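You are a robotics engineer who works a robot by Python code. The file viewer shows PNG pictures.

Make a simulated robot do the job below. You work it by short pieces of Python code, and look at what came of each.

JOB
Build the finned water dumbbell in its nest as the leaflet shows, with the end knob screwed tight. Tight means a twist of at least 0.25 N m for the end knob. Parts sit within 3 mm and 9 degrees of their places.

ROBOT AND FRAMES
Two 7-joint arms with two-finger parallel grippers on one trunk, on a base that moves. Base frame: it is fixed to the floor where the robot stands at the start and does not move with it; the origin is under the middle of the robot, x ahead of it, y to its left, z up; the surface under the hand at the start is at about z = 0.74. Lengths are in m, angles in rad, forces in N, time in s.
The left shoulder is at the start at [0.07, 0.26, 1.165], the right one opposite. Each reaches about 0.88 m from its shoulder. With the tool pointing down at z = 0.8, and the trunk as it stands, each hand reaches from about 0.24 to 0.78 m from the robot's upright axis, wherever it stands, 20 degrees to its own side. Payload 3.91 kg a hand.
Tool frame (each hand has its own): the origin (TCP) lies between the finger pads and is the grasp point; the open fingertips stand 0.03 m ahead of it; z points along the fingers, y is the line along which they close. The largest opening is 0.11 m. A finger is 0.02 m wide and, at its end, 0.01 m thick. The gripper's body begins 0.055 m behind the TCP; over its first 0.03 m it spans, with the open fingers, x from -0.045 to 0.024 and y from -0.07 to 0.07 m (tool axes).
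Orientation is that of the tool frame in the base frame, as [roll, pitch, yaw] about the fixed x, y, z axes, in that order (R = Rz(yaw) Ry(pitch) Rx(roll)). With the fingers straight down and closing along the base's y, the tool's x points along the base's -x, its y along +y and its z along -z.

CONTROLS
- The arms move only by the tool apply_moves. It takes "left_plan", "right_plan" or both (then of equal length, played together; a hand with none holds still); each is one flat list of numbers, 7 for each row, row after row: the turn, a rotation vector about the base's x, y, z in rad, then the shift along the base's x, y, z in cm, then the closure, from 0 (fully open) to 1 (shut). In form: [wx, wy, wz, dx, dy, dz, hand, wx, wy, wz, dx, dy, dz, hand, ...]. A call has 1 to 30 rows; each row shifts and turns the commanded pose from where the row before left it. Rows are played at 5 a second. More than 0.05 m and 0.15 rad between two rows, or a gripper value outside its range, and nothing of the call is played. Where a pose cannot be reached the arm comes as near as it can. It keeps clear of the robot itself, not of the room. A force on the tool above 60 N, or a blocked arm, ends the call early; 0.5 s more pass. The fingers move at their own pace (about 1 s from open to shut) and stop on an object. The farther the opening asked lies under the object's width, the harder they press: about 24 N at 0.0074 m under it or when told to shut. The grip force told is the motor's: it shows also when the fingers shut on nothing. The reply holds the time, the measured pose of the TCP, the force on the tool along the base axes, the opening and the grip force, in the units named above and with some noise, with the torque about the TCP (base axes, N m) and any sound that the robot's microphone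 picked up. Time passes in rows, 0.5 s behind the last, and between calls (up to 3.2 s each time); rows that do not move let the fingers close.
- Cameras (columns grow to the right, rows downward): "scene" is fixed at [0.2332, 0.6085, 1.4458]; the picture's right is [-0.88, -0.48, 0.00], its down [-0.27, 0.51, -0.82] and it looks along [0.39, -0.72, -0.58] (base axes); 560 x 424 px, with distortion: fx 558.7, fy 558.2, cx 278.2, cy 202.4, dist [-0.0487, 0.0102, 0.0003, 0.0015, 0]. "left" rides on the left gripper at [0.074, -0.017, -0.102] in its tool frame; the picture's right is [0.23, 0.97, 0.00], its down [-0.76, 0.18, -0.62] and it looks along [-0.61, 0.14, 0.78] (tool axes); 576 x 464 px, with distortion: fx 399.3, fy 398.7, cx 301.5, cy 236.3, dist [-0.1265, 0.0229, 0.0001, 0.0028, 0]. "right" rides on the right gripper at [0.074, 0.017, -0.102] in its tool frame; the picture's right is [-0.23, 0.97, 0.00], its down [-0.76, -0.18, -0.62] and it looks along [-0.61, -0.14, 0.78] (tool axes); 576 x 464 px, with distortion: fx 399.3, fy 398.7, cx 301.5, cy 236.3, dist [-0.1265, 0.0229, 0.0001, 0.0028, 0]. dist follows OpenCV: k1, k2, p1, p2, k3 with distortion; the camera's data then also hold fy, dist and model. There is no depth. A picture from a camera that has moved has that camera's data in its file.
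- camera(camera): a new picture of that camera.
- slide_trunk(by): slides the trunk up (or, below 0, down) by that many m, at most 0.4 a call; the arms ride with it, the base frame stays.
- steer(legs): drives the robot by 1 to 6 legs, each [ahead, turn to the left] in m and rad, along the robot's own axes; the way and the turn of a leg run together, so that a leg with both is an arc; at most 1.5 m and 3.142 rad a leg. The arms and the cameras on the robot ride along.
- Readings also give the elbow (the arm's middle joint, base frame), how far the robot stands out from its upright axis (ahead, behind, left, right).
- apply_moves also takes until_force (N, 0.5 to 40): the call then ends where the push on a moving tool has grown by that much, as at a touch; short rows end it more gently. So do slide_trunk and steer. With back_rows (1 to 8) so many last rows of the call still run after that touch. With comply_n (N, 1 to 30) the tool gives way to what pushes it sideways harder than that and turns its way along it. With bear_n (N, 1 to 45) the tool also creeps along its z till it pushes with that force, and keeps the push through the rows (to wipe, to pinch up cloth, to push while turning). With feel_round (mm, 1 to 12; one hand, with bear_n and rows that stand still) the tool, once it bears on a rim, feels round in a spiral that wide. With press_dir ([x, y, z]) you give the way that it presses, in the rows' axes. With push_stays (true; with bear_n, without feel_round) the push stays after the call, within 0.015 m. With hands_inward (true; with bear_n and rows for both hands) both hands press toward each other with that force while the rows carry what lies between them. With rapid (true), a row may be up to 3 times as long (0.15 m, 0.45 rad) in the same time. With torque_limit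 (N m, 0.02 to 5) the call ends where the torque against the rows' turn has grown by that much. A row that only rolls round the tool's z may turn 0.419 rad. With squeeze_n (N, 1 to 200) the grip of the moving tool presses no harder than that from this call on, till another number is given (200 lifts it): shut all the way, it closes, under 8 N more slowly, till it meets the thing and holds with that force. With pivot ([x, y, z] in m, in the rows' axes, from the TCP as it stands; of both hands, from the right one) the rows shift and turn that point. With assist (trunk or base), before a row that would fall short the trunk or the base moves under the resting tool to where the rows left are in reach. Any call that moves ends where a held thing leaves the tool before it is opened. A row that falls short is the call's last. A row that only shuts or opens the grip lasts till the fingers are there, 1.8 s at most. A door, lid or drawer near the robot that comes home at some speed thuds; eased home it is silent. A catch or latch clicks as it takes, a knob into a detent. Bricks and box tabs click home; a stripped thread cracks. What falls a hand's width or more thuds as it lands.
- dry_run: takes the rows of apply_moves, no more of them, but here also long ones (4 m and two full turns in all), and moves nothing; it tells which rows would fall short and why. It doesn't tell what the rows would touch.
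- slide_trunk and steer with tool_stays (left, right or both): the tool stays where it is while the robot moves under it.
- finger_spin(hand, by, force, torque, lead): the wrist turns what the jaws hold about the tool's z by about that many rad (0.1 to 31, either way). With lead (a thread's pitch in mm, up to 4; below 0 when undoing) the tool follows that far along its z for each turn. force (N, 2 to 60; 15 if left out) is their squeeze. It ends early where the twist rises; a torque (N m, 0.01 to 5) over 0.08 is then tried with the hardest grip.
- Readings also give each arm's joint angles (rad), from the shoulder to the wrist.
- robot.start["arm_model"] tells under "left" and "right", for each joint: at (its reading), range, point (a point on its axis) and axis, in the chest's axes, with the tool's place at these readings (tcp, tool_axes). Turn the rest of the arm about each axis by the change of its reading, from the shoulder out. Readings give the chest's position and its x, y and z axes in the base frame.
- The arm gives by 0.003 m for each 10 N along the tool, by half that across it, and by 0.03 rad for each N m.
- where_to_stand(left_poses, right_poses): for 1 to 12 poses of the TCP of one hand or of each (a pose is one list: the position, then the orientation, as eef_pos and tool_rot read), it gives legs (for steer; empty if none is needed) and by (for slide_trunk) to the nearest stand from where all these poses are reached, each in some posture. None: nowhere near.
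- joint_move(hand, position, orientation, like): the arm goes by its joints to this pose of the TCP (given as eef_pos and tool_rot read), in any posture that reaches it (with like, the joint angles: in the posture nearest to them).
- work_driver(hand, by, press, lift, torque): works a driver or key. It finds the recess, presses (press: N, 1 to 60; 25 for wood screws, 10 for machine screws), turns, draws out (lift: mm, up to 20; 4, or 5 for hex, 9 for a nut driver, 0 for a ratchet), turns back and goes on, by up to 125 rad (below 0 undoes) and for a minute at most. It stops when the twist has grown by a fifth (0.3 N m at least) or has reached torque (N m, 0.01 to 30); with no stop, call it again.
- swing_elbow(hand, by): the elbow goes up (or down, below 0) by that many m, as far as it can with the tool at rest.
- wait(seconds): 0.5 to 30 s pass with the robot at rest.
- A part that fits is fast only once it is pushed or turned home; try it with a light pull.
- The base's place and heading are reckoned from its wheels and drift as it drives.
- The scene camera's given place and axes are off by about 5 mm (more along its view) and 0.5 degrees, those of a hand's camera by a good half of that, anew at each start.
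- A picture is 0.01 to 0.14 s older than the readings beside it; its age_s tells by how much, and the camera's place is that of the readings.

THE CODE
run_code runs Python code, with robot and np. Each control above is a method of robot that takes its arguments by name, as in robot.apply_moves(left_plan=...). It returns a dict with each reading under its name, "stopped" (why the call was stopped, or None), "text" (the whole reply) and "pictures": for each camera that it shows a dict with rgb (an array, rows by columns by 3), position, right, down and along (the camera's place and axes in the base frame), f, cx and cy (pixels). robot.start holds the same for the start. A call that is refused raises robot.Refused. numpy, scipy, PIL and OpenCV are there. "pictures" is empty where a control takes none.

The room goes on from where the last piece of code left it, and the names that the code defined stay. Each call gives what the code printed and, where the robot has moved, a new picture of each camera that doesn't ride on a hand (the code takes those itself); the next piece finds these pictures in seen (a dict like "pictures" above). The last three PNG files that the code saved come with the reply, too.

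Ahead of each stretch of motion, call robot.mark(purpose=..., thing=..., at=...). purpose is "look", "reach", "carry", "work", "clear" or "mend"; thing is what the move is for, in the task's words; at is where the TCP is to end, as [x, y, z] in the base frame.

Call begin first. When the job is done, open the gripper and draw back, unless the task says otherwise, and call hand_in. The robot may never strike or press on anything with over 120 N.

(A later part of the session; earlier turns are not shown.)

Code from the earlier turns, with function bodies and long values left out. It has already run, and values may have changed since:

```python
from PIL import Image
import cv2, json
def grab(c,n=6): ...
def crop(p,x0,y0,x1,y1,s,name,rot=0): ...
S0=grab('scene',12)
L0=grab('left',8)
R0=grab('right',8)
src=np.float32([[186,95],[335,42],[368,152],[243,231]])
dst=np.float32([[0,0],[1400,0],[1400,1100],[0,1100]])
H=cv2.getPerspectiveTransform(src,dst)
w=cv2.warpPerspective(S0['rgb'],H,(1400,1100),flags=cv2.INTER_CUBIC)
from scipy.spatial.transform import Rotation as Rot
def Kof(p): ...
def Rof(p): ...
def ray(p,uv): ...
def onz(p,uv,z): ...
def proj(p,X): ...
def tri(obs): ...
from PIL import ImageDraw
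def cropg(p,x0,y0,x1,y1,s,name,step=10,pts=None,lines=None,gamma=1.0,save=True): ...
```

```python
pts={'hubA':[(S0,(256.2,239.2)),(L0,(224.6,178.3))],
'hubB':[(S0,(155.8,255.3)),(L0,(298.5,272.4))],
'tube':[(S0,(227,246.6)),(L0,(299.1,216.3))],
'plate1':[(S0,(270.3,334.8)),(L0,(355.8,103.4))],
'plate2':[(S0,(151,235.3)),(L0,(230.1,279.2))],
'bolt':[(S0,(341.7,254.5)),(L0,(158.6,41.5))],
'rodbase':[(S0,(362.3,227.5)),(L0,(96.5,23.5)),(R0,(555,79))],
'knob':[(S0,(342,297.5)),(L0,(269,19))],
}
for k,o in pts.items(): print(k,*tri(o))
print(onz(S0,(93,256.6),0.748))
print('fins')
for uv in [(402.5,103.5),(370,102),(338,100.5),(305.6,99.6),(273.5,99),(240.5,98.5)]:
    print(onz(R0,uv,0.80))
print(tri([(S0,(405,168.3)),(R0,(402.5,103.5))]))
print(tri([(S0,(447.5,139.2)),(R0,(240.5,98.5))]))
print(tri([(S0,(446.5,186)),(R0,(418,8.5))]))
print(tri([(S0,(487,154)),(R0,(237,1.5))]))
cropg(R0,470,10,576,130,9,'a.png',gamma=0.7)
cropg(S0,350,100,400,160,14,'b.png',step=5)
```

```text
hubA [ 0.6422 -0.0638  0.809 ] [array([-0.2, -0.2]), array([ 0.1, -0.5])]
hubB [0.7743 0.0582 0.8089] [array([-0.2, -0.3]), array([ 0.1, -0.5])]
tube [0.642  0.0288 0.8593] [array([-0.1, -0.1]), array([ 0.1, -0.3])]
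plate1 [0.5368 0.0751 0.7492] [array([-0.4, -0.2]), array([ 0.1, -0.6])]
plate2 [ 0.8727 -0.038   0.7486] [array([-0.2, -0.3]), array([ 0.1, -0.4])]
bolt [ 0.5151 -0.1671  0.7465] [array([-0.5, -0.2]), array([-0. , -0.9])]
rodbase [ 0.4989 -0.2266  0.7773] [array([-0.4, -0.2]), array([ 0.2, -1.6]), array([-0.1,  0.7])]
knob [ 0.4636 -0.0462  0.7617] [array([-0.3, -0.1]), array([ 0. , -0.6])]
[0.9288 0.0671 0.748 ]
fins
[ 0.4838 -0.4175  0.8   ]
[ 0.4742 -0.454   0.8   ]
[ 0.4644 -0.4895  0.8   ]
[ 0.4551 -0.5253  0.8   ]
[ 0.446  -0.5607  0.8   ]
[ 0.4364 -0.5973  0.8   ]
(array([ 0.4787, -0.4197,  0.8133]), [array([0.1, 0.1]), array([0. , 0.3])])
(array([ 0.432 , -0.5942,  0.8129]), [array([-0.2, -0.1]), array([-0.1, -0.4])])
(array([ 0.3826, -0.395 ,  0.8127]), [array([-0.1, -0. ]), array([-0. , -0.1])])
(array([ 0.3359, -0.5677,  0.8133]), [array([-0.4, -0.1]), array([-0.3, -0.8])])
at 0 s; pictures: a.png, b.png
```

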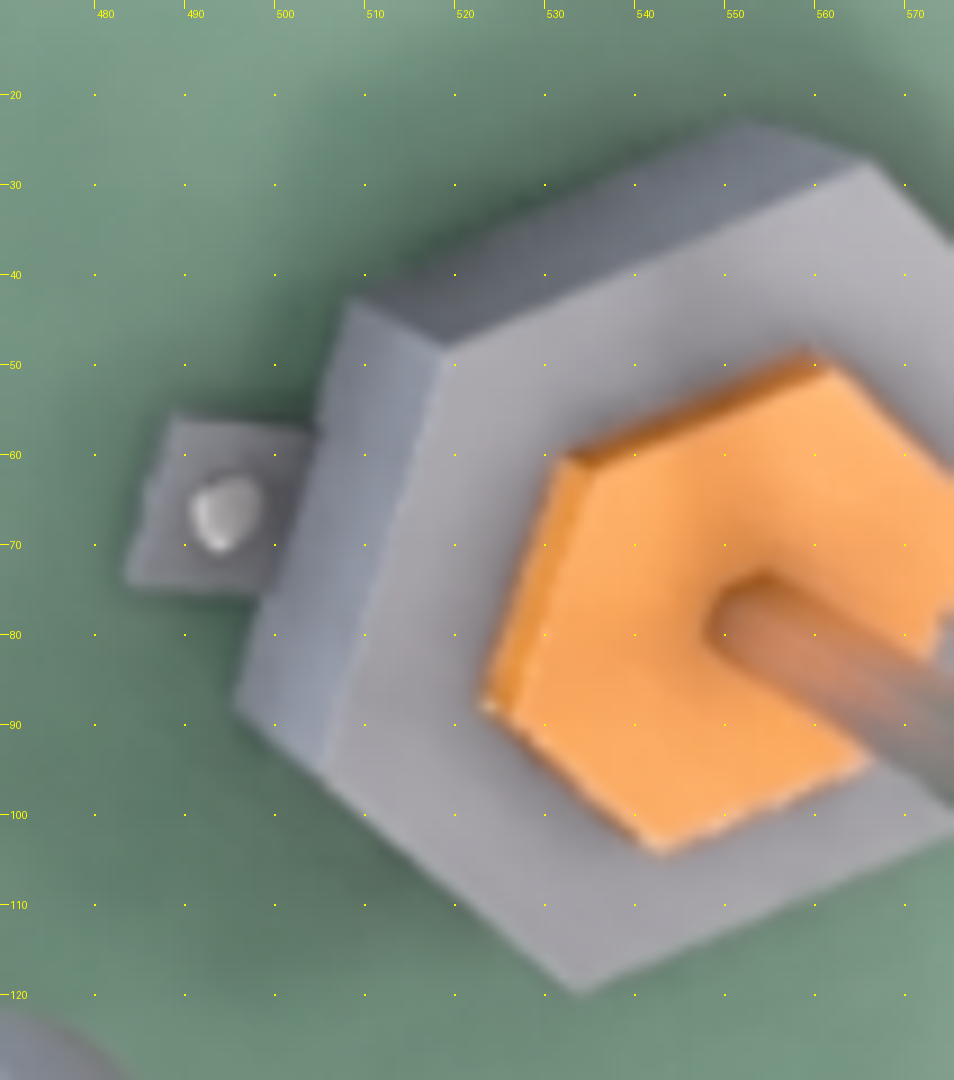

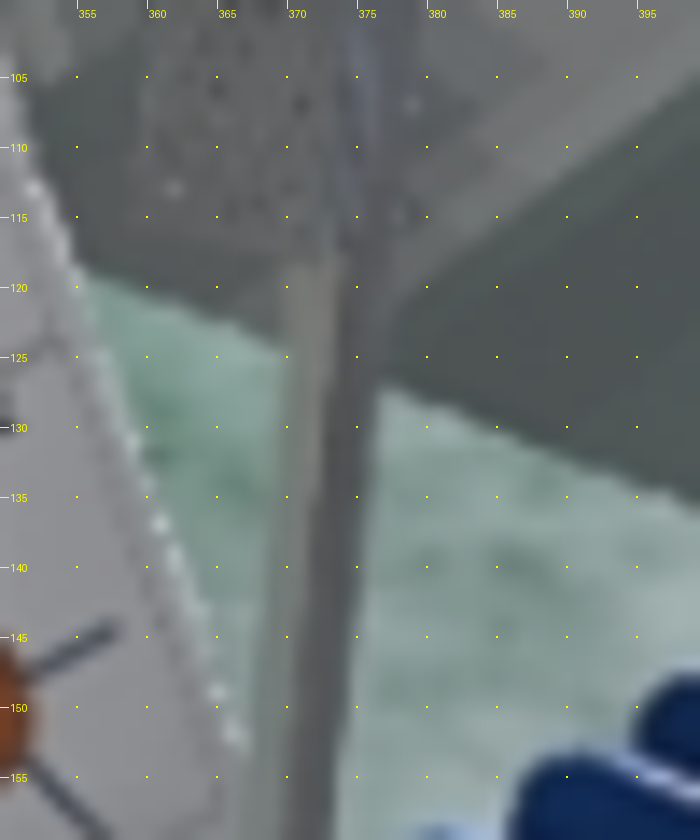

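```python
for nm,uv in dict(frontright=(523.5,186),frontleft_edge=(279,423),leftedge=(211,423),backleft=(48,250),leafBL=(243,231),leafBR=(367,160),leafbase=(186,200),rackc=(440,221),rackc2=(489.5,178.5),rackc3=(370,187.5)).items():
    print(nm,onz(S0,uv,0.74))
print('L corner',onz(L0,(510,94.5),0.74),onz(L0,(370,0),0.74), onz(L0,(181,187),0.742))
print('R leaf',onz(R0,(321.5,182),0.742), onz(R0,(228,300),0.74), onz(R0,(198,0),0.74))
# hex fits
def hexfit(p,uvs,z):
    X=onz(p,uvs,z)[:,:2]; c=X.mean(0); v=X-c
    a=np.arctan2(v[:,1],v[:,0]); 
    return c,np.linalg.norm(v,axis=1).mean(),np.degrees(np.angle(np.exp(6j*a).sum())/6)
print('hubA',hexfit(L0,[(205,159),(232,155.5),(251.3,173.3),(244,196.2),(218.3,200.3),(198.3,183)],0.809))
print('hubB',hexfit(L0,[(278.5,261.5),(302,255.5),(320.5,266),(317,283),(295.5,288.5),(277,279)],0.809))
print('plate1',hexfit(L0,[(334,86.5),(360,76),(381.5,93),(376.3,119),(351,128.5),(329.5,113)],0.748))
print('plate2',hexfit(L0,[(226.3,264.5),(245.7,271),(249.3,284.8),(234.3,293.3),(215.5,287),(211.3,273)],0.748))
print('plate3',hexfit(S0,[(91,246),(107,247.5),(110,257.5),(95.5,267.8),(78.3,266),(76.3,255.5)],0.748))
print('foot',onz(R0,[(561.5,50.5),(535,62),(526,89),(543,104.5)],0.777))
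print('foot',onz(L0,[(126,19.5),(118,48.5),(90.5,51.5)],0.777))
AM=robot.start['arm_model']
def fk(side,q,chest=None,full=False):
    m=AM[side]; T=np.eye(4); pts=[];axs=[]
    for i in range(7):
        a=np.array(m['axis'][i]); a=a/np.linalg.norm(a); pt=np.array(m['point'][i])
        pts.append(T[:3,:3]@pt+T[:3,3]); axs.append(T[:3,:3]@a)
        Rr=Rot.from_rotvec(a*(q[i]-m['at'][i])).as_matrix()
        M=np.eye(4); M[:3,:3]=Rr; M[:3,3]=pt-Rr@pt
        T=T@M
    tcp=T[:3,:3]@np.array(m['tcp'])+T[:3,3]
    Rt=T[:3,:3]@np.array(m['tool_axes']).T
    c=np.array([0,0,1.1645]) if chest is None else np.array(chest)
    if full: return tcp+c,Rt,np.array(pts)+c,np.array(axs)
    return tcp+c,Rt
print(fk('left',robot.start['left_joint angles']))
print(fk('left',np.zeros(7),full=True))
print(fk('right',np.zeros(7),full=True))
cropg(S0,290,0,560,170,4.5,'a.png',gamma=0.7)
```

```text
frontright [ 0.2424 -0.5955  0.74  ]
frontleft_edge [0.4505 0.2044 0.74  ]
leftedge [0.5348 0.2503 0.74  ]
backleft [1.0296 0.089  0.74  ]
leafBL [ 0.7228 -0.1464  0.74  ]
leafBR [ 0.6018 -0.5318  0.74  ]
leafbase [ 0.891  -0.1809  0.74  ]
rackc [ 0.3774 -0.3713  0.74  ]
rackc2 [ 0.3185 -0.5903  0.74  ]
rackc3 [ 0.5519 -0.4206  0.74  ]
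L corner [0.4795 0.2632 0.74  ] [0.423  0.0568 0.74  ] [ 0.7124 -0.1296  0.742 ]
R leaf [ 0.6008 -0.5339  0.742 ] [ 0.8131 -0.7554  0.74  ] [ 0.3295 -0.6234  0.74  ]
hubA (array([ 0.6429, -0.0636]), np.float64(0.033527029933889306), np.float64(-7.251266353847688))
hubB (array([0.7755, 0.0582]), np.float64(0.03415589377631), np.float64(5.280677020640344))
plate1 (array([0.5376, 0.0749]), np.float64(0.03384940218532967), np.float64(6.895994719538976))
plate2 (array([ 0.8742, -0.0376]), np.float64(0.03400338205236886), np.float64(18.241692105950474))
plate3 (array([0.9288, 0.0669]), np.float64(0.033917089975175875), np.float64(21.847606016002125))
foot [[ 0.4645 -0.2222  0.777 ]
 [ 0.4728 -0.2535  0.777 ]
 [ 0.5044 -0.2621  0.777 ]
 [ 0.5289 -0.2382  0.777 ]]
foot [[ 0.4912 -0.1945  0.777 ]
 [ 0.5234 -0.2032  0.777 ]
 [ 0.5321 -0.2348  0.777 ]]
(array([ 0.4566, -0.0115,  1.1239]), array([[-1.    ,  0.0017,  0.0003],
       [ 0.0017,  1.    , -0.    ],
       [-0.0003, -0.    , -1.    ]]))
(array([0.0698, 0.2604, 0.2864]), array([[-1.    ,  0.0001,  0.0001],
       [ 0.0001,  1.    , -0.0001],
       [-0.0001, -0.0001, -1.    ]]), array([[0.0698, 0.1881, 1.1645],
       [0.0698, 0.2604, 1.1645],
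       [0.0698, 0.2604, 1.0509],
       [0.1008, 0.2604, 0.786 ],
       [0.0698, 0.2604, 0.5539],
       [0.0698, 0.2604, 0.4764],
       [0.0698, 0.2604, 0.4214]]), array([[ 0.    , -1.    ,  0.0002],
       [ 1.    ,  0.0001,  0.0001],
       [-0.0001,  0.0001,  1.    ],
       [-0.0001, -1.    ,  0.    ],
       [ 1.    , -0.0001,  0.0001],
       [-0.0001, -1.    ,  0.0001],
       [-0.0001,  0.0001,  1.    ]]))
(array([ 0.0698, -0.2602,  0.2864]), array([[-1.    , -0.0001, -0.0001],
       [-0.0001,  1.    , -0.0003],
       [ 0.0001, -0.0003, -1.    ]]), array([[ 0.0698, -0.1875,  1.1646],
       [ 0.0698, -0.2599,  1.1646],
       [ 0.0699, -0.26  ,  1.0511],
       [ 0.1008, -0.26  ,  0.7861],
       [ 0.0698, -0.2601,  0.5541],
       [ 0.0699, -0.2602,  0.4764],
       [ 0.0699, -0.2602,  0.4214]]), array([[ 0.    , -1.    ,  0.0002],
       [-1.    , -0.    , -0.0001],
       [ 0.    , -0.0003, -1.    ],
       [ 0.0001, -1.    ,  0.0003],
       [-1.    , -0.0001,  0.0001],
       [ 0.0001, -1.    ,  0.0003],
       [-0.0001, -0.0003, -1.    ]]))
at 0 s; pictures: a.png
```

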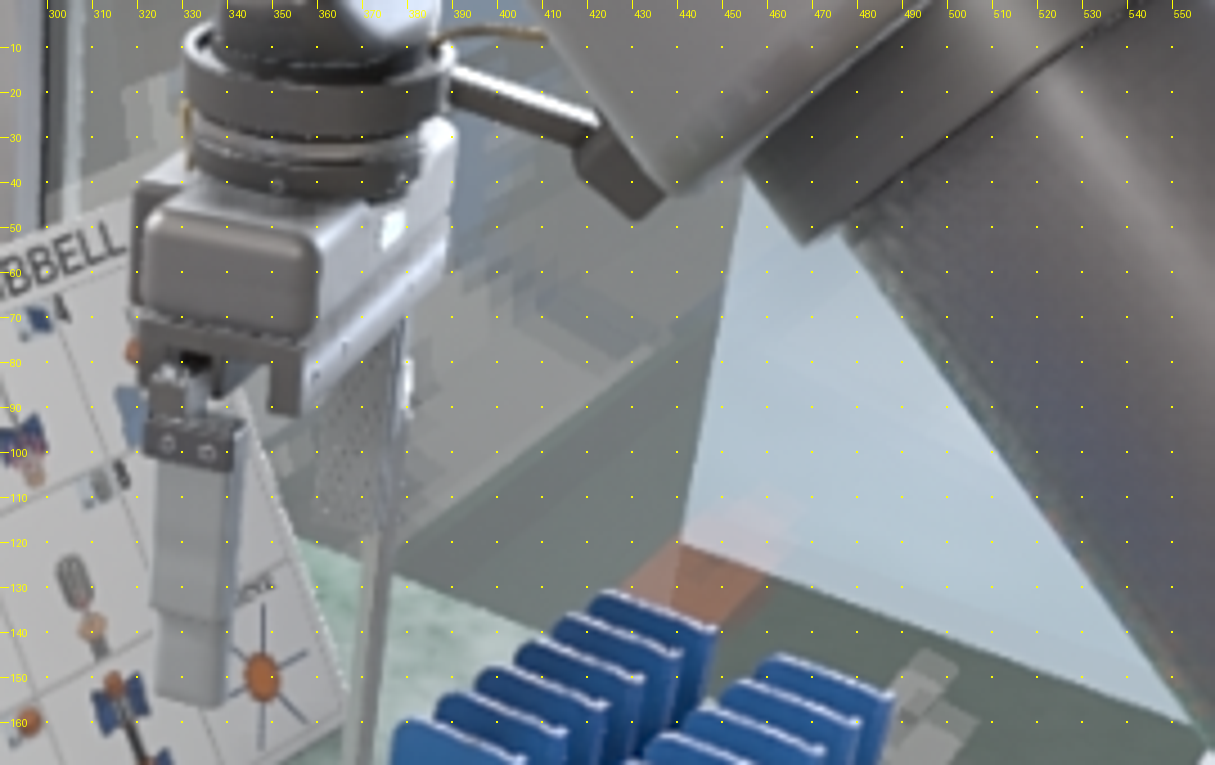

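```python
st=robot.start
def Rtool(r,side): return Rot.from_euler('xyz',r[side+'_tool_rot']).as_matrix()
def boxlines(p,pos,Rm,xr,yr,zr):
    C=np.array([[x,y,z] for x in xr for y in yr for z in zr])@Rm.T+pos
    uv=proj(p,C); L=[]
    for i in range(8):
        for b in (1,2,4):
            if not i&b: L.append([uv[i],uv[i|b]])
    return L
def circ(p,pos,Rm,c,r,n=36):
    t=np.linspace(0,2*np.pi,n+1); C=(np.c_[r*np.cos(t),r*np.sin(t),0*t]+c)@Rm.T+pos
    return [list(proj(p,C))]
pos=np.array(st['left_eef_pos']);Rm=Rtool(st,'left')
L=boxlines(S0,pos,Rm,(-0.045,0.024),(-0.07,0.07),(-0.085,-0.055))+boxlines(S0,pos,Rm,(-0.01,0.01),(0.055,0.065),(-0.03,0.03))+boxlines(S0,pos,Rm,(-0.01,0.01),(-0.055,-0.065),(-0.03,0.03))
L+=circ(S0,pos,Rm,[0,0,-0.135],0.033)
cropg(S0,290,0,460,170,7,'a.png',gamma=0.7,lines=L,pts=[proj(S0,L0['position'])])
```

```text
at 0 s; pictures: a.png
```

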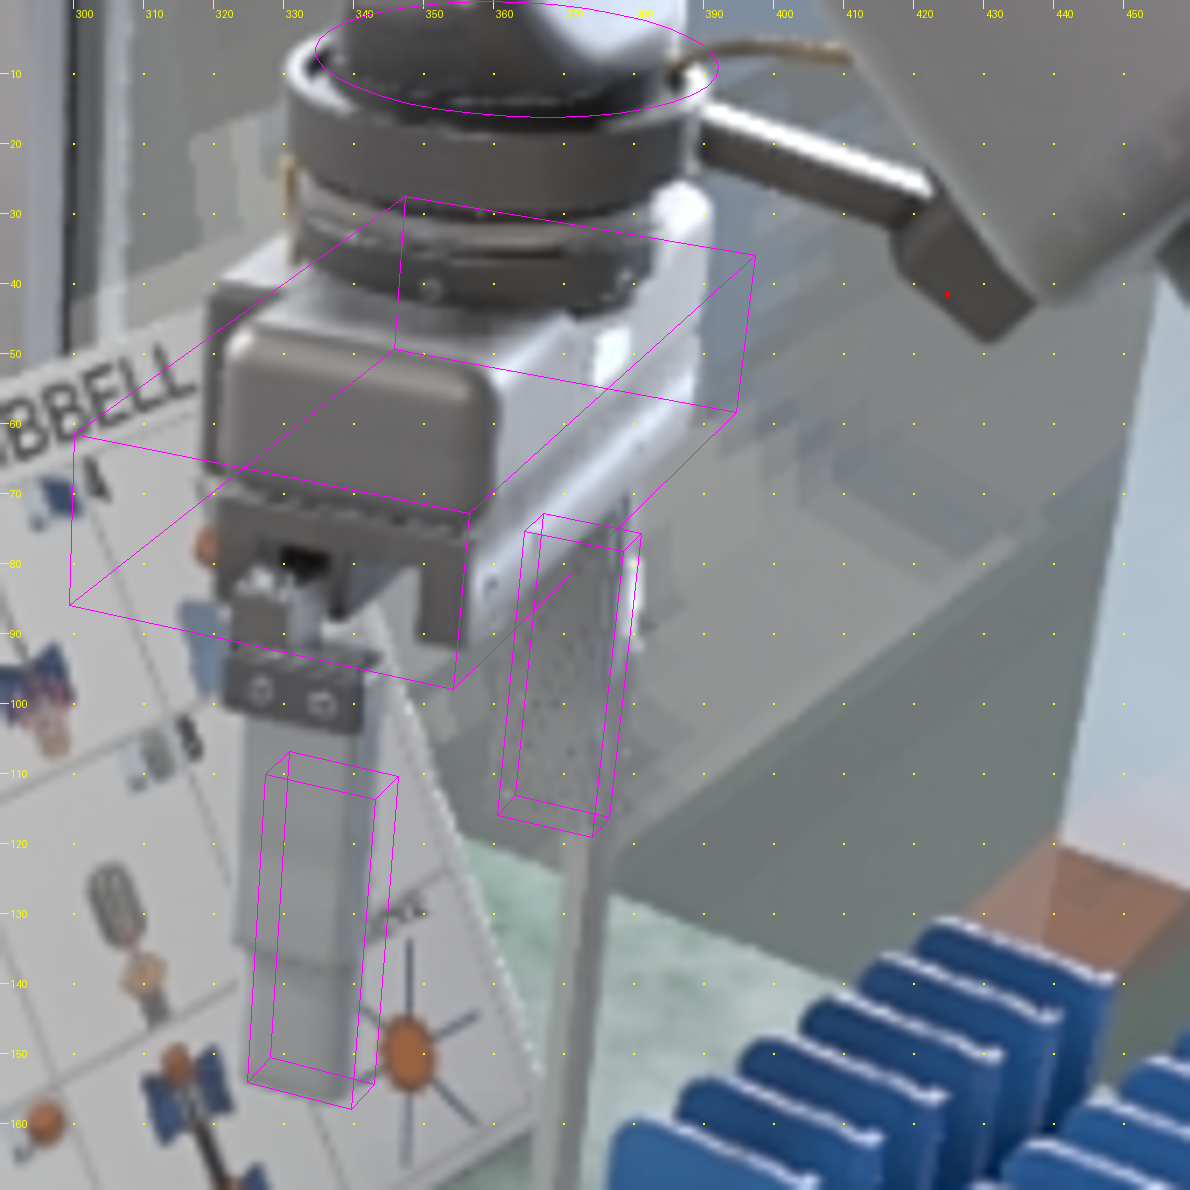

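```python
th=np.radians(-15); XT=np.array([np.cos(th),np.sin(th),0]); YT=np.array([-np.sin(th),np.cos(th),0]); ZT=np.array([0,0,1.])
cropg(S0,400,150,560,424,4,'a.png',gamma=0.8)
cropg(R0,0,0,300,350,3.3,'b.png',step=20,gamma=0.8)
rod0=np.array([0.4985,-0.228,0])
print([ (z,proj(S0,rod0+[0,0,z])) for z in (1.0,1.04,1.06,1.08,1.1,1.12)])
ps=[robot.camera(camera='left')['pictures']['left'] for i in range(10)]
print(np.array([p['position'] for p in ps]).std(0),np.array([p['along'] for p in ps]).std(0))
```

```text
[(1.0, array([373.5458, 124.8804])), (1.04, array([375.8389, 103.6439])), (1.06, array([377.0228,  92.6458])), (1.08, array([378.2325,  81.3838])), (1.1, array([379.4687,  69.8497])), (1.12, array([380.7323,  58.0348]))]
[0. 0. 0.] [0. 0. 0.]
at 0 s; pictures: a.png, b.png
```

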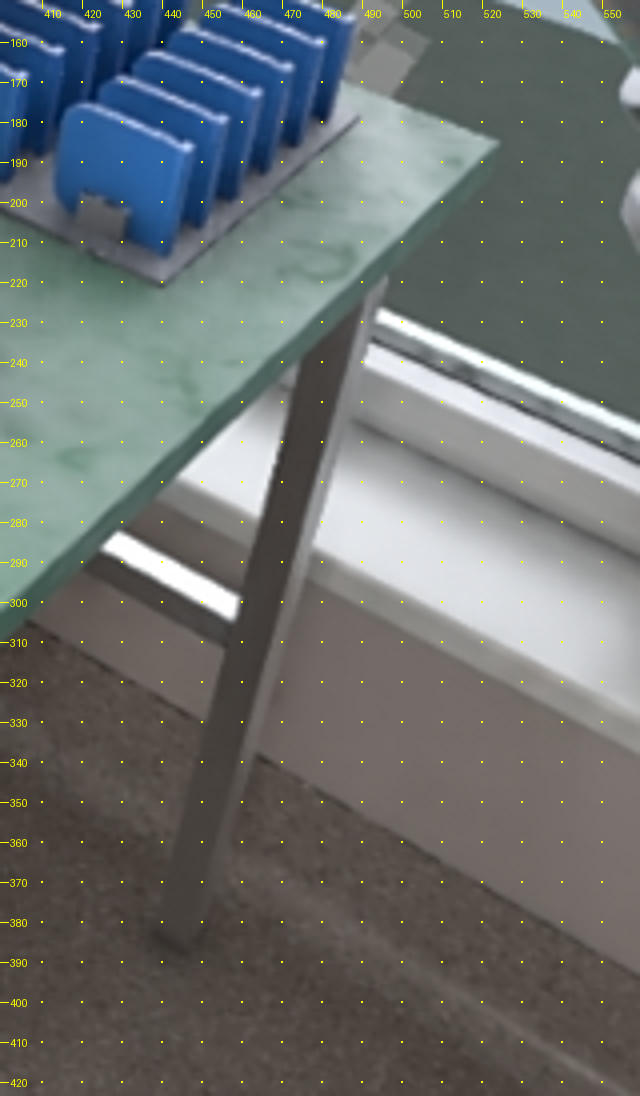

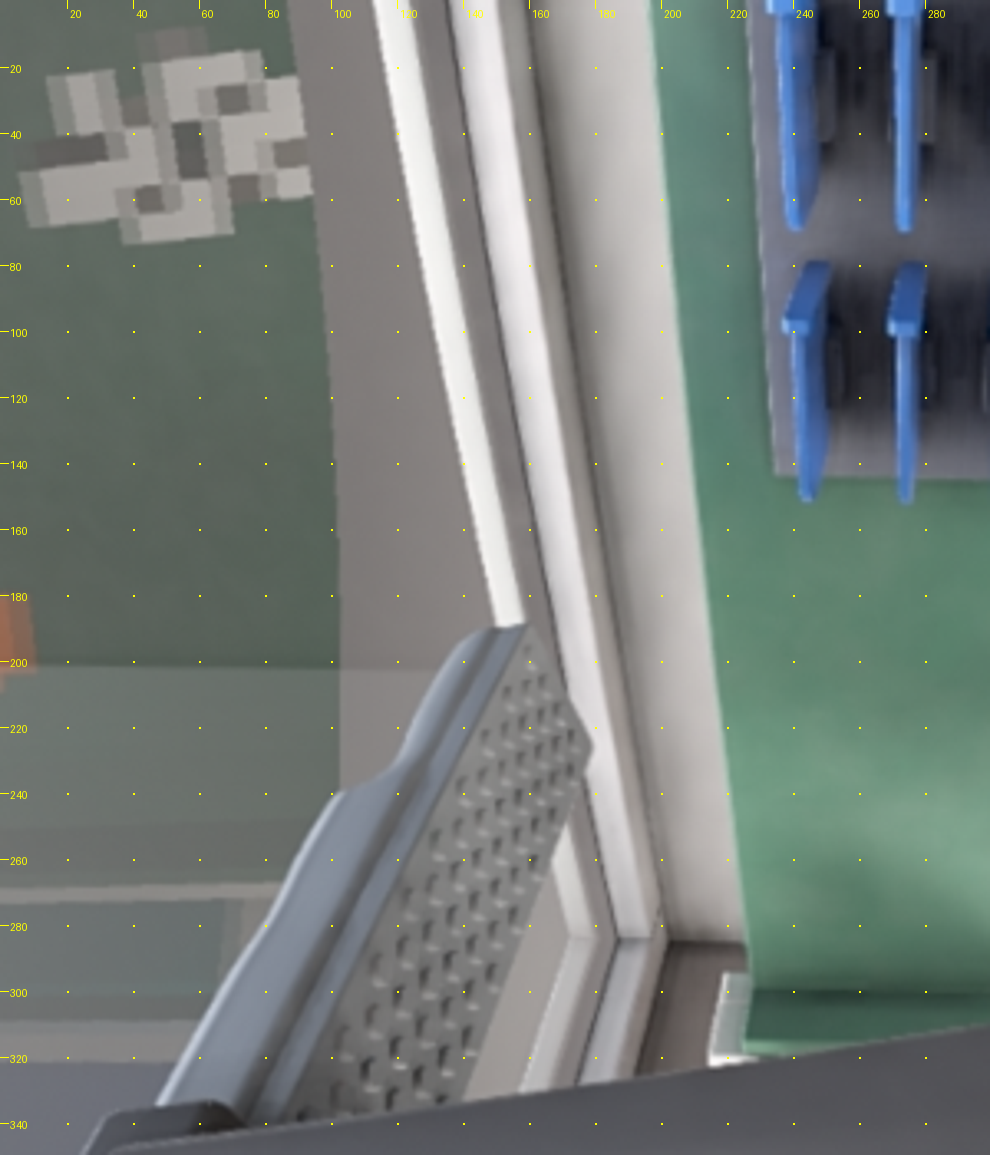

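```python
def yz_inter(o1,o2):
    A=[];b=[]
    for p,uv in (o1,o2):
        d=ray(p,uv); n=np.cross(d,XT); A.append([n@YT,n[2]]); b.append(n@p['position'])
    return np.linalg.solve(A,b)
print('glass',yz_inter((S0,(494,226.5)),(R0,(118,35))))
print('sill back',yz_inter((S0,(490,254.5)),(R0,(166,40))))
w=onz(S0,[(465,338.5),(559,393)],0); print('wall foot',w@YT, w@XT)
w=onz(S0,(444,388),0); print('leg',w@YT,w@XT)
print('leaf top',[onz(S0,(186,95),z)@np.array([XT,YT]).T for z in (0.9,0.95,1.0)], np.array([0.7124,-0.1296,0])@np.array([XT,YT]).T)
print(np.array([p['position'] for p in ps])*1000)
```

```text
glass [-0.7582  0.4222]
sill back [-0.6728  0.3868]
wall foot [-0.6929 -0.693 ] [0.4748 0.1566]
leg -0.46971560119137845 0.42558869880236494
leaf top [array([ 1.0534, -0.0809]), array([ 0.9631, -0.0141]), array([0.8728, 0.0527])] [0.7217 0.0592]
[[ 384.6  -28.7 1226.9]
 [ 384.6  -28.7 1226.9]
 [ 384.6  -28.7 1226.9]
 [ 384.6  -28.7 1226.9]
 [ 384.6  -28.7 1226.9]
 [ 384.6  -28.7 1226.9]
 [ 384.6  -28.7 1226.9]
 [ 384.6  -28.7 1226.9]
 [ 384.6  -28.7 1226.9]
 [ 384.6  -28.7 1226.9]]
at 0 s; pictures: none, as the robot has not moved
```

```python
def Rpp(psi,phi):
    psi=np.radians(psi);phi=np.radians(phi)
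    z=np.array([np.cos(phi)*np.cos(psi),np.cos(phi)*np.sin(psi),-np.sin(phi)])
    x=np.array([np.sin(phi)*np.cos(psi),np.sin(phi)*np.sin(psi),np.cos(phi)])
    return np.array([x,np.cross(z,x),z]).T
def Rz(a): return Rot.from_euler('z',a,degrees=True).as_matrix()
MD={}
for s in ('left','right'):
    t,Rt,pts_,axs=fk(s,np.zeros(7),chest=[0,0,0],full=True); MD[s]=(t,Rt,pts_,axs,np.array(AM[s]['range']))
def rod_(a,q):
    K=np.array([[0,-a[2],a[1]],[a[2],0,-a[0]],[-a[1],a[0],0]]); return np.eye(3)+np.sin(q)*K+(1-np.cos(q))*K@K
def FK(s,q,B):
    t,Rt,P_,A_,_=MD[s]; R_=B[1].copy(); o=np.array(B[0],float); pts=[];axs=[]
    for i in range(7):
        pts.append(R_@P_[i]+o); axs.append(R_@A_[i])
        Rr=rod_(A_[i],q[i]); o=o+R_@(P_[i]-Rr@P_[i]); R_=R_@Rr
    return R_@t+o,R_@Rt,np.array(pts),np.array(axs)
def IK(s,pos,Rm,q0,B,it=60,bias=None):
    q=np.array(q0,float); lo,hi=MD[s][4].T
    for k in range(it):
        t,R_,pts,axs=FK(s,q,B)
        e=np.r_[pos-t,0.3*Rot.from_matrix(Rm@R_.T).as_rotvec()]
        if np.linalg.norm(e)<2e-4: return q,True
        J=np.r_[np.cross(axs,t-pts).T,0.3*axs.T]
        dq=J.T@np.linalg.solve(J@J.T+1e-4*np.eye(6),e)
        act=((q<=lo+1e-6)&(dq<0))|((q>=hi-1e-6)&(dq>0))
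        if act.any():
            J[:,act]=0; dq=J.T@np.linalg.solve(J@J.T+1e-4*np.eye(6),e)
        m=np.abs(dq).max()
        if m>0.4: dq*=0.4/m
        q=np.clip(q+dq,lo,hi)
    return q,False
RODTOP=1.08
def rodclear(s,q,B,rod=rod0,top=None):
    top=top or RODTOP
    t,R_,pts,axs=FK(s,q,B)
    segs=[(pts[3],pts[4],0.055),(pts[4],pts[5],0.045),(pts[5],pts[6],0.04),(pts[6],t-0.1*R_[:,2],0.035)]
    out=[]
    for a,b,r in segs:
        X=a+np.linspace(0,1,12)[:,None]*(b-a)
        d=np.sqrt(((X[:,:2]-rod[:2])**2).sum(1)+np.maximum(X[:,2]-top,0)**2)
        out.append(d.min()-r-0.006)
    return np.array(out)
rng=np.random.default_rng(0)
def family(s,pos,Rm,B,n=40):
    lo,hi=MD[s][4].T; out=[]
    for i in range(n):
        q,ok=IK(s,pos,Rm,lo+(hi-lo)*rng.random(7),B)
        if ok: out.append(q)
    return out
def base(x,y,h,dz): return (np.array([x,y,1.1645+dz]),Rz(h))
def show(s,pos,Rm,B,n=40,tag=''):
    F=family(s,pos,Rm,B,n); lo,hi=MD[s][4].T
    rows=[]
    for q in F:
        t,R_,pts,axs=FK(s,q,B); rows.append((rodclear(s,q,B).min(),np.minimum(q-lo,hi-q).min(),pts[3]@XT,pts[3]@YT,pts[3][2],q))
    if not rows: print(tag,'none'); return
    rows.sort(key=lambda r:-r[1])
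    c=[r[0] for r in rows]
    print(tag,len(rows),'clear %.3f..%.3f'%(min(c),max(c)),'| best margin %.2f clear %.3f elbow_t %.2f %.2f %.2f'%(rows[0][1],rows[0][0],*rows[0][2:5]),np.round(rows[0][5],2))
    return rows
for dz in (0.0,0.15,0.25):
    B=base(0.08,-0.01,-15,dz); print('dz',dz)
    for psi in (15,75,135,195,255,315):
        u=Rz(psi)@[1,0,0]
        show('right',rod0+0.075*u+[0,0,0.857],Rpp(psi,90),B,tag=psi)
    for xt,yt in ((0.63,-0.46),(0.63,-0.28),(0.53,-0.46)):
        show('right',xt*XT+yt*YT+[0,0,0.823],Rpp(-15,90),B,tag=(xt,yt))
```

```text
dz 0.0
15 4 clear 0.003..0.011 | best margin 0.35 clear 0.011 elbow_t 0.53 -0.26 1.22 [ 1.75  0.09 -2.04  1.58 -1.12  0.17 -0.61]
75 7 clear -0.004..0.021 | best margin 0.41 clear 0.013 elbow_t 0.52 -0.23 1.23 [ 1.79  0.01 -2.05  1.78 -1.06  0.12 -1.4 ]
135 5 clear 0.010..0.024 | best margin 0.37 clear 0.024 elbow_t 0.51 -0.23 1.27 [ 1.91  0.02 -2.19  2.09 -0.88  0.01 -2.22]
195 5 clear 0.020..0.022 | best margin 0.12 clear 0.021 elbow_t 0.51 -0.34 1.21 [ 1.73  0.32 -1.97  2.2  -1.2  -0.08  2.88]
255 7 clear 0.024..0.024 | best margin 0.39 clear 0.024 elbow_t 0.50 -0.37 1.23 [ 1.81  0.39 -2.11  2.01 -1.07  0.02  1.56]
315 4 clear 0.011..0.024 | best margin 0.15 clear 0.012 elbow_t 0.51 -0.28 1.28 [ 1.94  0.14 -2.42  1.74 -0.74  0.25  0.49]
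(0.63, -0.46) 14 clear 0.108..0.326 | best margin 0.37 clear 0.305 elbow_t 0.42 -0.51 1.19 [ 1.73  0.84 -2.2   1.39 -1.09  0.19 -1.01]
(0.63, -0.28) 13 clear 0.069..0.155 | best margin 0.40 clear 0.141 elbow_t 0.48 -0.43 1.20 [ 1.72  0.56 -2.15  1.61 -1.06  0.11 -0.53]
(0.53, -0.46) 20 clear 0.084..0.316 | best margin 0.36 clear 0.175 elbow_t 0.52 -0.27 1.23 [ 1.79 -0.01  2.2   1.83  0.91  0.06 -0.2 ]
dz 0.15
15 21 clear -0.049..0.022 | best margin 0.42 clear 0.021 elbow_t 0.52 -0.23 1.25 [ 1.45  0.02 -2.15  1.31 -0.98  0.02 -0.77]
75 16 clear -0.025..0.024 | best margin 0.22 clear 0.004 elbow_t 0.51 -0.23 1.20 [ 1.29  0.04 -1.85  1.45 -1.25 -0.25 -1.73]
135 9 clear -0.004..0.024 | best margin 0.31 clear 0.015 elbow_t 0.53 -0.23 1.27 [ 1.5   0.02 -2.26  1.81 -0.91 -0.22 -2.44]
195 6 clear 0.001..0.011 | best margin 0.36 clear 0.007 elbow_t 0.51 -0.33 1.24 [ 1.42  0.28 -2.14  1.92 -1.03 -0.33  2.64]
255 13 clear 0.024..0.024 | best margin 0.40 clear 0.024 elbow_t 0.50 -0.37 1.24 [ 1.4   0.39 -2.03  1.72 -1.07 -0.24  1.31]
315 12 clear -0.035..0.024 | best margin 0.31 clear 0.024 elbow_t 0.51 -0.32 1.22 [ 1.34  0.26 -1.89  1.39 -1.16 -0.15  0.08]
(0.63, -0.46) 20 clear 0.149..0.329 | best margin 0.53 clear 0.309 elbow_t 0.44 -0.48 1.22 [ 1.31  0.73 -2.01  1.05 -0.94  0.12 -1.17]
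(0.63, -0.28) 20 clear 0.022..0.158 | best margin 0.44 clear 0.154 elbow_t 0.48 -0.41 1.21 [ 1.3   0.51 -1.94  1.27 -1.02 -0.08 -0.79]
(0.53, -0.46) 15 clear 0.102..0.318 | best margin 0.36 clear 0.178 elbow_t 0.52 -0.27 1.23 [ 1.4   0.    2.21  1.51  0.93 -0.14  0.05]
dz 0.25
15 20 clear -0.050..0.022 | best margin 0.38 clear 0.022 elbow_t 0.48 -0.22 1.23 [ 1.09  0.   -1.81  0.88 -1.09 -0.22 -1.21]
75 22 clear -0.052..0.024 | best margin 0.38 clear 0.009 elbow_t 0.48 -0.21 1.24 [ 1.11 -0.02 -1.92  1.15 -1.07 -0.29 -1.97]
135 17 clear -0.019..0.024 | best margin 0.32 clear 0.024 elbow_t 0.21 -0.22 1.04 [ 0.09 -0.05 -0.57  1.59  0.09 -1.69  1.  ]
195 17 clear 0.007..0.024 | best margin 0.38 clear 0.007 elbow_t 0.47 -0.34 1.23 [ 1.06  0.33 -1.89  1.6  -1.08 -0.5   2.28]
255 18 clear -0.012..0.024 | best margin 0.47 clear 0.024 elbow_t 0.48 -0.35 1.25 [ 1.13  0.36 -1.93  1.42 -1.   -0.33  1.05]
315 22 clear -0.048..0.024 | best margin 0.49 clear 0.024 elbow_t 0.49 -0.28 1.26 [ 1.17  0.17 -1.98  1.09 -0.98 -0.14 -0.09]
(0.63, -0.46) 25 clear 0.197..0.297 | best margin 0.57 clear 0.221 elbow_t 0.37 -0.33 1.12 [ 0.56  0.17  0.4   0.75  0.3  -1.32  2.42]
(0.63, -0.28) 24 clear 0.065..0.158 | best margin 0.56 clear 0.152 elbow_t 0.47 -0.36 1.24 [ 1.08  0.38 -1.89  0.88 -0.9  -0.05 -1.01]
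(0.53, -0.46) 23 clear 0.154..0.318 | best margin 0.65 clear 0.318 elbow_t 0.37 -0.51 1.25 [ 0.95  0.85 -1.75  1.17 -0.82 -0.13 -1.26]
at 0 s; pictures: none, as the robot has not moved
```

```python
def tcp_for(c,psi,phi,ahead):  # c = point that lies 'ahead' m in front of the TCP
    return np.array(c)-ahead*Rpp(psi,phi)[:,2]
for dz in (0.0,0.1):
    B=base(0.08,-0.01,-15,dz); print('dz',dz)
    for nm,c,psis,phi in [('hubA',(0.643,-0.0636,0.785),(-7,-67),30),('rodhi',(0.4985,-0.228,1.14),(-15,-75),30),('rodlo',(0.4985,-0.228,0.82),(-15,-75),30),
                      ('plate1',(0.5376,0.075,0.75),(7,-53),35),('tube',(0.642,0.029,0.83),(-15,-45),30),('plate2',(0.874,-0.0376,0.75),(18,-42),45),
                      ('hubB',(0.7755,0.058,0.785),(5,-55),30),('plate3',(0.929,0.067,0.75),(22,-38),45)]:
        for psi in psis:
            show('left',tcp_for(c,psi,phi,0.015),Rpp(psi,phi),B,30,tag=(nm,psi))
r=robot.dry_run(left_plan=[0,0,1.5,0,3,0,0, 0,0,1.5,0,3,0,0])
print(r['text'])
```

```text
dz 0.0
('hubA', -7) 11 clear 0.135..0.135 | best margin 0.36 clear 0.135 elbow_t 0.47 0.37 0.99 [ 1.1   0.35 -1.85  1.88 -0.16 -1.65 -1.08]
('hubA', -67) 7 clear 0.236..0.236 | best margin 0.69 clear 0.236 elbow_t 0.31 0.45 0.87 [ 0.45  0.55 -0.67  1.81 -0.67 -0.42 -2.31]
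('rodhi', -15) none
('rodhi', -75) 8 clear 0.113..0.113 | best margin 0.34 clear 0.113 elbow_t 0.51 0.33 1.25 [ 1.77  0.24 -1.27  2.17 -1.09 -0.46 -0.73]
('rodlo', -15) 10 clear 0.059..0.059 | best margin 0.12 clear 0.059 elbow_t 0.46 0.20 0.96 [ 1.   -0.1  -1.81  1.77 -0.08 -1.89 -1.25]
('rodlo', -75) 5 clear 0.059..0.059 | best margin 0.56 clear 0.059 elbow_t 0.42 0.37 0.92 [ 0.81  0.34 -1.4   1.95 -0.3  -0.75 -2.06]
('plate1', 7) 10 clear 0.254..0.254 | best margin 0.09 clear 0.254 elbow_t 0.10 0.22 0.79 [-0.19 -0.1  -0.67  2.16  1.38 -0.62  2.48]
('plate1', -53) 11 clear 0.338..0.338 | best margin 0.32 clear 0.338 elbow_t 0.10 0.39 0.81 [-0.21  0.32  0.11  2.19 -1.03 -0.63 -2.47]
('tube', -15) 8 clear 0.232..0.245 | best margin 0.33 clear 0.245 elbow_t 0.47 0.46 1.08 [ 1.36  0.59 -2.06  2.19 -0.41 -1.52 -0.76]
('tube', -45) 10 clear 0.294..0.295 | best margin 0.38 clear 0.294 elbow_t 0.23 0.44 0.83 [ 0.16  0.48 -0.22  2.14 -0.8  -0.79 -2.2 ]
('plate2', 18) 18 clear 0.133..0.228 | best margin 0.47 clear 0.228 elbow_t 0.48 0.27 0.98 [ 1.03  0.07 -1.12  0.73 -0.32 -1.16 -1.4 ]
('plate2', -42) 17 clear 0.196..0.342 | best margin 0.80 clear 0.342 elbow_t 0.48 0.39 1.02 [ 1.16  0.4  -1.51  0.95 -0.46 -0.19 -1.72]
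('hubB', 5) 13 clear 0.178..0.238 | best margin 0.63 clear 0.237 elbow_t 0.42 0.45 0.96 [ 0.93  0.57 -1.6   1.67  0.5  -1.38 -1.83]
('hubB', -55) 16 clear 0.217..0.387 | best margin 0.97 clear 0.387 elbow_t 0.36 0.54 0.99 [ 0.83  0.85 -1.22  1.55 -0.27 -0.11 -2.03]
('plate3', 22) 18 clear 0.235..0.314 | best margin 0.55 clear 0.306 elbow_t 0.48 0.30 0.97 [ 0.99  0.15 -0.91  0.63 -0.08 -1.05 -1.78]
('plate3', -38) 18 clear 0.268..0.428 | best margin 0.70 clear 0.425 elbow_t 0.48 0.41 1.05 [ 1.25  0.45 -1.76  0.74 -0.35  0.09 -1.6 ]
dz 0.1
('hubA', -7) 14 clear 0.124..0.135 | best margin 0.46 clear 0.135 elbow_t 0.48 0.31 1.09 [ 1.12  0.16 -2.11  1.57 -0.59 -1.49 -0.39]
('hubA', -67) 14 clear 0.190..0.236 | best margin 0.82 clear 0.236 elbow_t 0.37 0.47 1.03 [ 0.77  0.64 -1.55  1.56  0.01 -0.17 -2.18]
('rodhi', -15) none
('rodhi', -75) 14 clear 0.113..0.113 | best margin 0.31 clear 0.113 elbow_t 0.52 0.34 1.25 [ 1.52  0.25 -1.36  2.21 -0.98 -0.69 -0.95]
('rodlo', -15) 14 clear 0.059..0.059 | best margin 0.25 clear 0.059 elbow_t 0.44 0.18 1.04 [ 0.93 -0.16 -1.95  1.51 -0.36 -1.71 -0.84]
('rodlo', -75) 15 clear 0.059..0.059 | best margin 0.72 clear 0.059 elbow_t 0.41 0.36 1.00 [ 0.77  0.32 -1.64  1.71  0.03 -0.54 -2.23]
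('plate1', 7) 7 clear 0.236..0.254 | best margin 0.15 clear 0.254 elbow_t 0.05 0.18 0.91 [-0.34 -0.22 -0.33  1.85  0.77 -0.42  2.86]
('plate1', -53) 9 clear 0.338..0.338 | best margin 0.63 clear 0.338 elbow_t 0.30 0.55 1.05 [ 0.65  0.89 -1.9   1.88  0.54 -0.42 -2.28]
('tube', -15) 15 clear 0.188..0.245 | best margin 0.28 clear 0.245 elbow_t 0.34 0.44 0.98 [ 0.59  0.55 -1.64  1.88  1.19 -1.04 -2.64]
('tube', -45) 10 clear 0.294..0.295 | best margin 0.62 clear 0.294 elbow_t 0.37 0.53 1.09 [ 0.93  0.82 -1.93  1.89  0.47 -0.59 -2.04]
('plate2', 18) none
('plate2', -42) 21 clear 0.254..0.319 | best margin 0.42 clear 0.319 elbow_t 0.48 0.30 1.08 [ 1.09  0.16 -1.98  0.46 -0.13  0.13 -1.46]
('hubB', 5) 15 clear 0.191..0.237 | best margin 0.75 clear 0.237 elbow_t 0.43 0.42 1.05 [ 0.93  0.47 -1.82  1.39  0.38 -1.22 -1.47]
('hubB', -55) 19 clear 0.229..0.387 | best margin 0.98 clear 0.387 elbow_t 0.38 0.50 1.06 [ 0.85  0.73 -1.53  1.26  0.03  0.06 -2.02]
('plate3', 22) none
('plate3', -38) none
every row is in reach
at 0 s; pictures: scene
```

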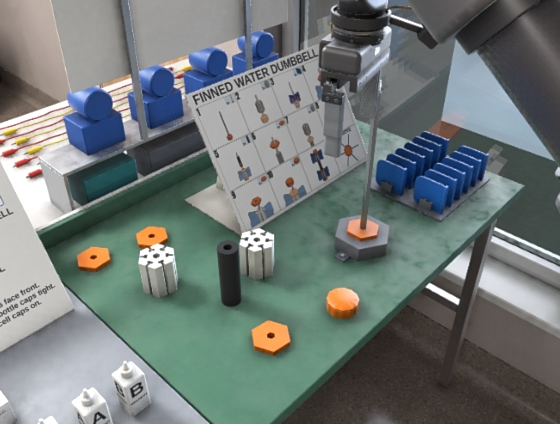

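```python
TT=np.array([XT,YT,ZT]).T
X,e=tri([(S0,(73.5,309.5)),(L0,(354.5,296))]); print('sign corner',X,X@TT,e)
for z in (0.85,0.9,0.95,1.0): print(z,onz(S0,(0,160),z)@TT)
for uv in [(126,362),(84,389)]:
    print(onz(S0,uv,0.83)@TT)
print(tri([(S0,(125,362)),(L0,(470,200))]))
for k,c in dict(hubA=(0.643,-0.0636),hubB=(0.7755,0.058),tube=(0.642,0.029),p1=(0.5376,0.075),p2=(0.874,-0.0376),p3=(0.929,0.067),knob=(0.4636,-0.046),rod=rod0[:2]).items(): print(k,np.r_[c,0]@TT)
cropg(L0,300,100,576,360,4,'a.png',step=20)
cropg(S0,0,140,220,424,4,'b.png',step=20)
```

```text
sign corner [0.8696 0.1817 0.7408] [0.7929 0.4006 0.7408] [array([-0.8, -1.1]), array([ 0.3, -1.3])]
0.85 [1.1779 0.3254 0.85  ]
0.9 [1.0847 0.3525 0.9   ]
0.95 [0.9916 0.3795 0.95  ]
1.0 [0.8984 0.4066 1.    ]
[0.5575 0.4332 0.83  ]
[0.5602 0.4969 0.83  ]
(array([0.6398, 0.2622, 0.7979]), [array([16.2, 11.7]), array([-2.6, 20.6])])
hubA [0.6376 0.105  0.    ]
hubB [0.7341 0.2567 0.    ]
tube [0.6126 0.1942 0.    ]
p1 [0.4999 0.2116 0.    ]
p2 [0.854  0.1899 0.    ]
p3 [0.88   0.3052 0.    ]
knob [0.4597 0.0756 0.    ]
rod [ 0.5405 -0.0912  0.    ]
at 0 s; pictures: a.png, b.png
```

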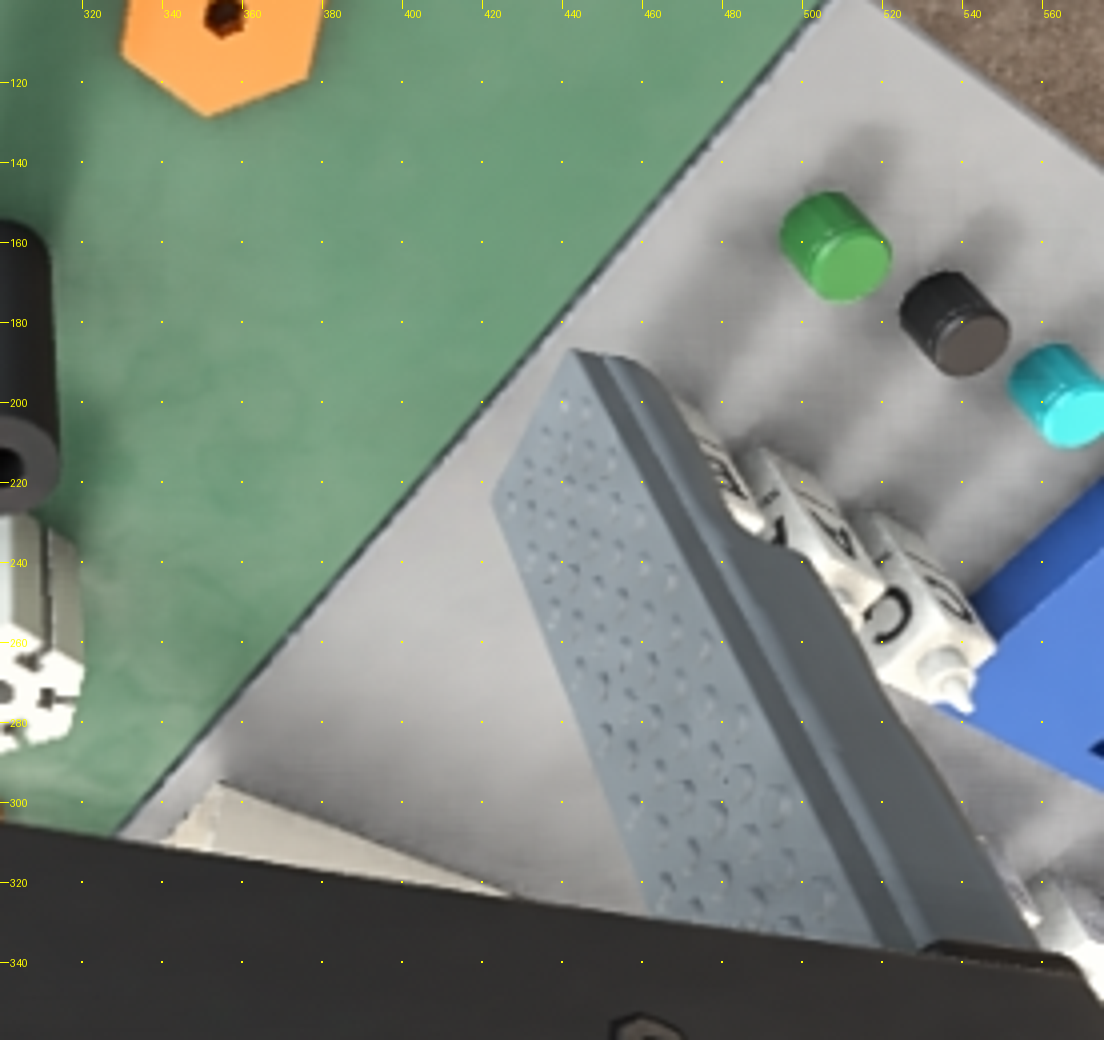

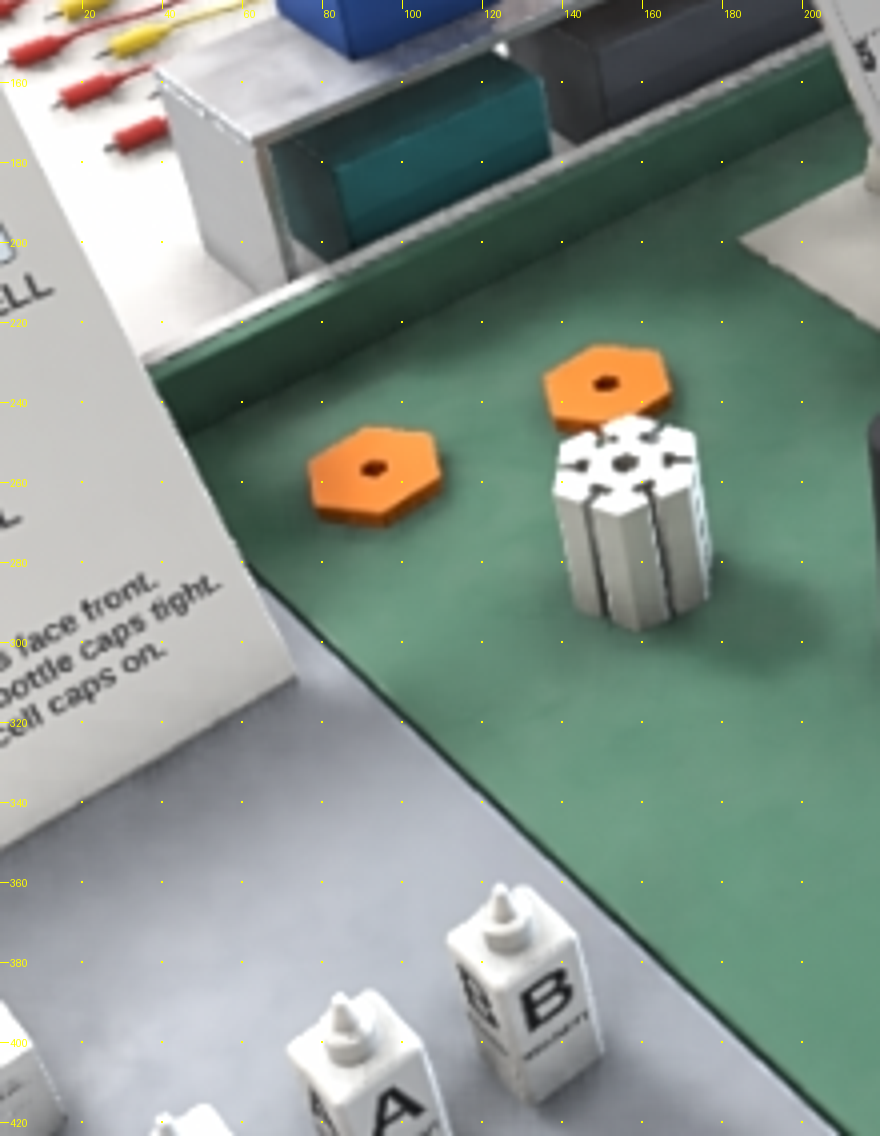

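```python
for bx,bh in ((0.08,-15),(0.05,-20)):
    B=base(bx,-0.01,bh,0.26); print('base',bx,bh)
    for psi in (15,75,135,195,255,315):
        u=Rz(psi)@[1,0,0]
        show('right',rod0+0.07*u+[0,0,1.125],Rpp(psi,90),B,60,tag=psi)
    for xt,yt in ((0.62,-0.46),(0.52,-0.46)):
        show('right',xt*XT+yt*YT+[0,0,0.803],Rpp(-15,90),B,tag=(xt,yt))
    B=base(bx,-0.01,bh,-0.03)
    show('left',tcp_for((0.929,0.067,0.75),22,45,0.025),Rpp(22,45),B,30,tag='p3')
```

```text
base 0.08 -15
15 9 clear 0.120..0.120 | best margin 0.34 clear 0.120 elbow_t 0.52 -0.24 1.52 [ 1.87  0.05 -2.22  1.64 -0.92  0.26 -0.51]
75 8 clear 0.120..0.120 | best margin 0.40 clear 0.120 elbow_t 0.52 -0.22 1.52 [ 1.86 -0.01 -2.13  1.81 -0.96  0.16 -1.36]
135 8 clear 0.120..0.120 | best margin 0.40 clear 0.120 elbow_t 0.51 -0.24 1.53 [ 1.91  0.05 -2.16  2.09 -0.91  0.03 -2.24]
195 8 clear 0.120..0.120 | best margin 0.13 clear 0.120 elbow_t 0.51 -0.35 1.45 [ 1.67  0.35 -1.85  2.19 -1.32 -0.06  2.87]
255 11 clear 0.120..0.120 | best margin 0.39 clear 0.120 elbow_t 0.50 -0.36 1.51 [ 1.87  0.36 -2.17  2.02 -1.01  0.05  1.58]
315 13 clear 0.120..0.120 | best margin 0.37 clear 0.120 elbow_t 0.52 -0.32 1.49 [ 1.79  0.27 -2.08  1.72 -1.1   0.15  0.39]
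(0.62, -0.46) 30 clear 0.219..0.290 | best margin 0.31 clear 0.264 elbow_t 0.44 -0.39 1.22 [ 1.02  0.44 -2.26  0.46 -0.6   0.44 -1.12]
(0.52, -0.46) 21 clear 0.163..0.318 | best margin 0.50 clear 0.318 elbow_t 0.33 -0.50 1.20 [ 0.63  0.79 -1.16  1.02 -0.96 -0.34 -1.58]
p3 17 clear 0.193..0.324 | best margin 0.64 clear 0.324 elbow_t 0.49 0.33 0.98 [ 1.11  0.23 -1.09  0.75 -0.53 -1.09 -1.27]
base 0.05 -20
15 11 clear 0.120..0.120 | best margin 0.23 clear 0.120 elbow_t 0.48 -0.25 1.46 [ 1.69 -0.05 -1.95  1.29 -1.23  0.22 -0.82]
75 7 clear 0.120..0.120 | best margin 0.31 clear 0.120 elbow_t 0.47 -0.23 1.48 [ 1.75 -0.09 -1.98  1.54 -1.15  0.19 -1.59]
135 1 clear 0.120..0.120 | best margin 0.07 clear 0.120 elbow_t 0.48 -0.29 1.43 [ 1.61  0.06 -1.75  1.84 -1.39 -0.01 -2.5 ]
195 9 clear 0.120..0.120 | best margin 0.28 clear 0.120 elbow_t 0.46 -0.34 1.49 [ 1.78  0.19 -2.01  1.99 -1.13  0.04  2.72]
255 10 clear 0.120..0.120 | best margin 0.43 clear 0.120 elbow_t 0.46 -0.35 1.50 [ 1.83  0.23 -2.12  1.79 -1.04  0.14  1.45]
315 13 clear 0.120..0.120 | best margin 0.42 clear 0.120 elbow_t 0.47 -0.30 1.49 [ 1.8   0.08 -2.14  1.47 -1.04  0.28  0.27]
(0.62, -0.46) none
(0.52, -0.46) 21 clear 0.211..0.318 | best margin 0.50 clear 0.318 elbow_t 0.33 -0.47 1.20 [ 0.82  0.59 -1.34  0.76 -0.97 -0.24 -1.64]
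p3 17 clear 0.189..0.319 | best margin 0.69 clear 0.319 elbow_t 0.48 0.32 0.98 [ 1.09  0.32 -1.01  0.72 -0.46 -1.07 -1.38]
at 0 s; pictures: none, as the robot has not moved
```

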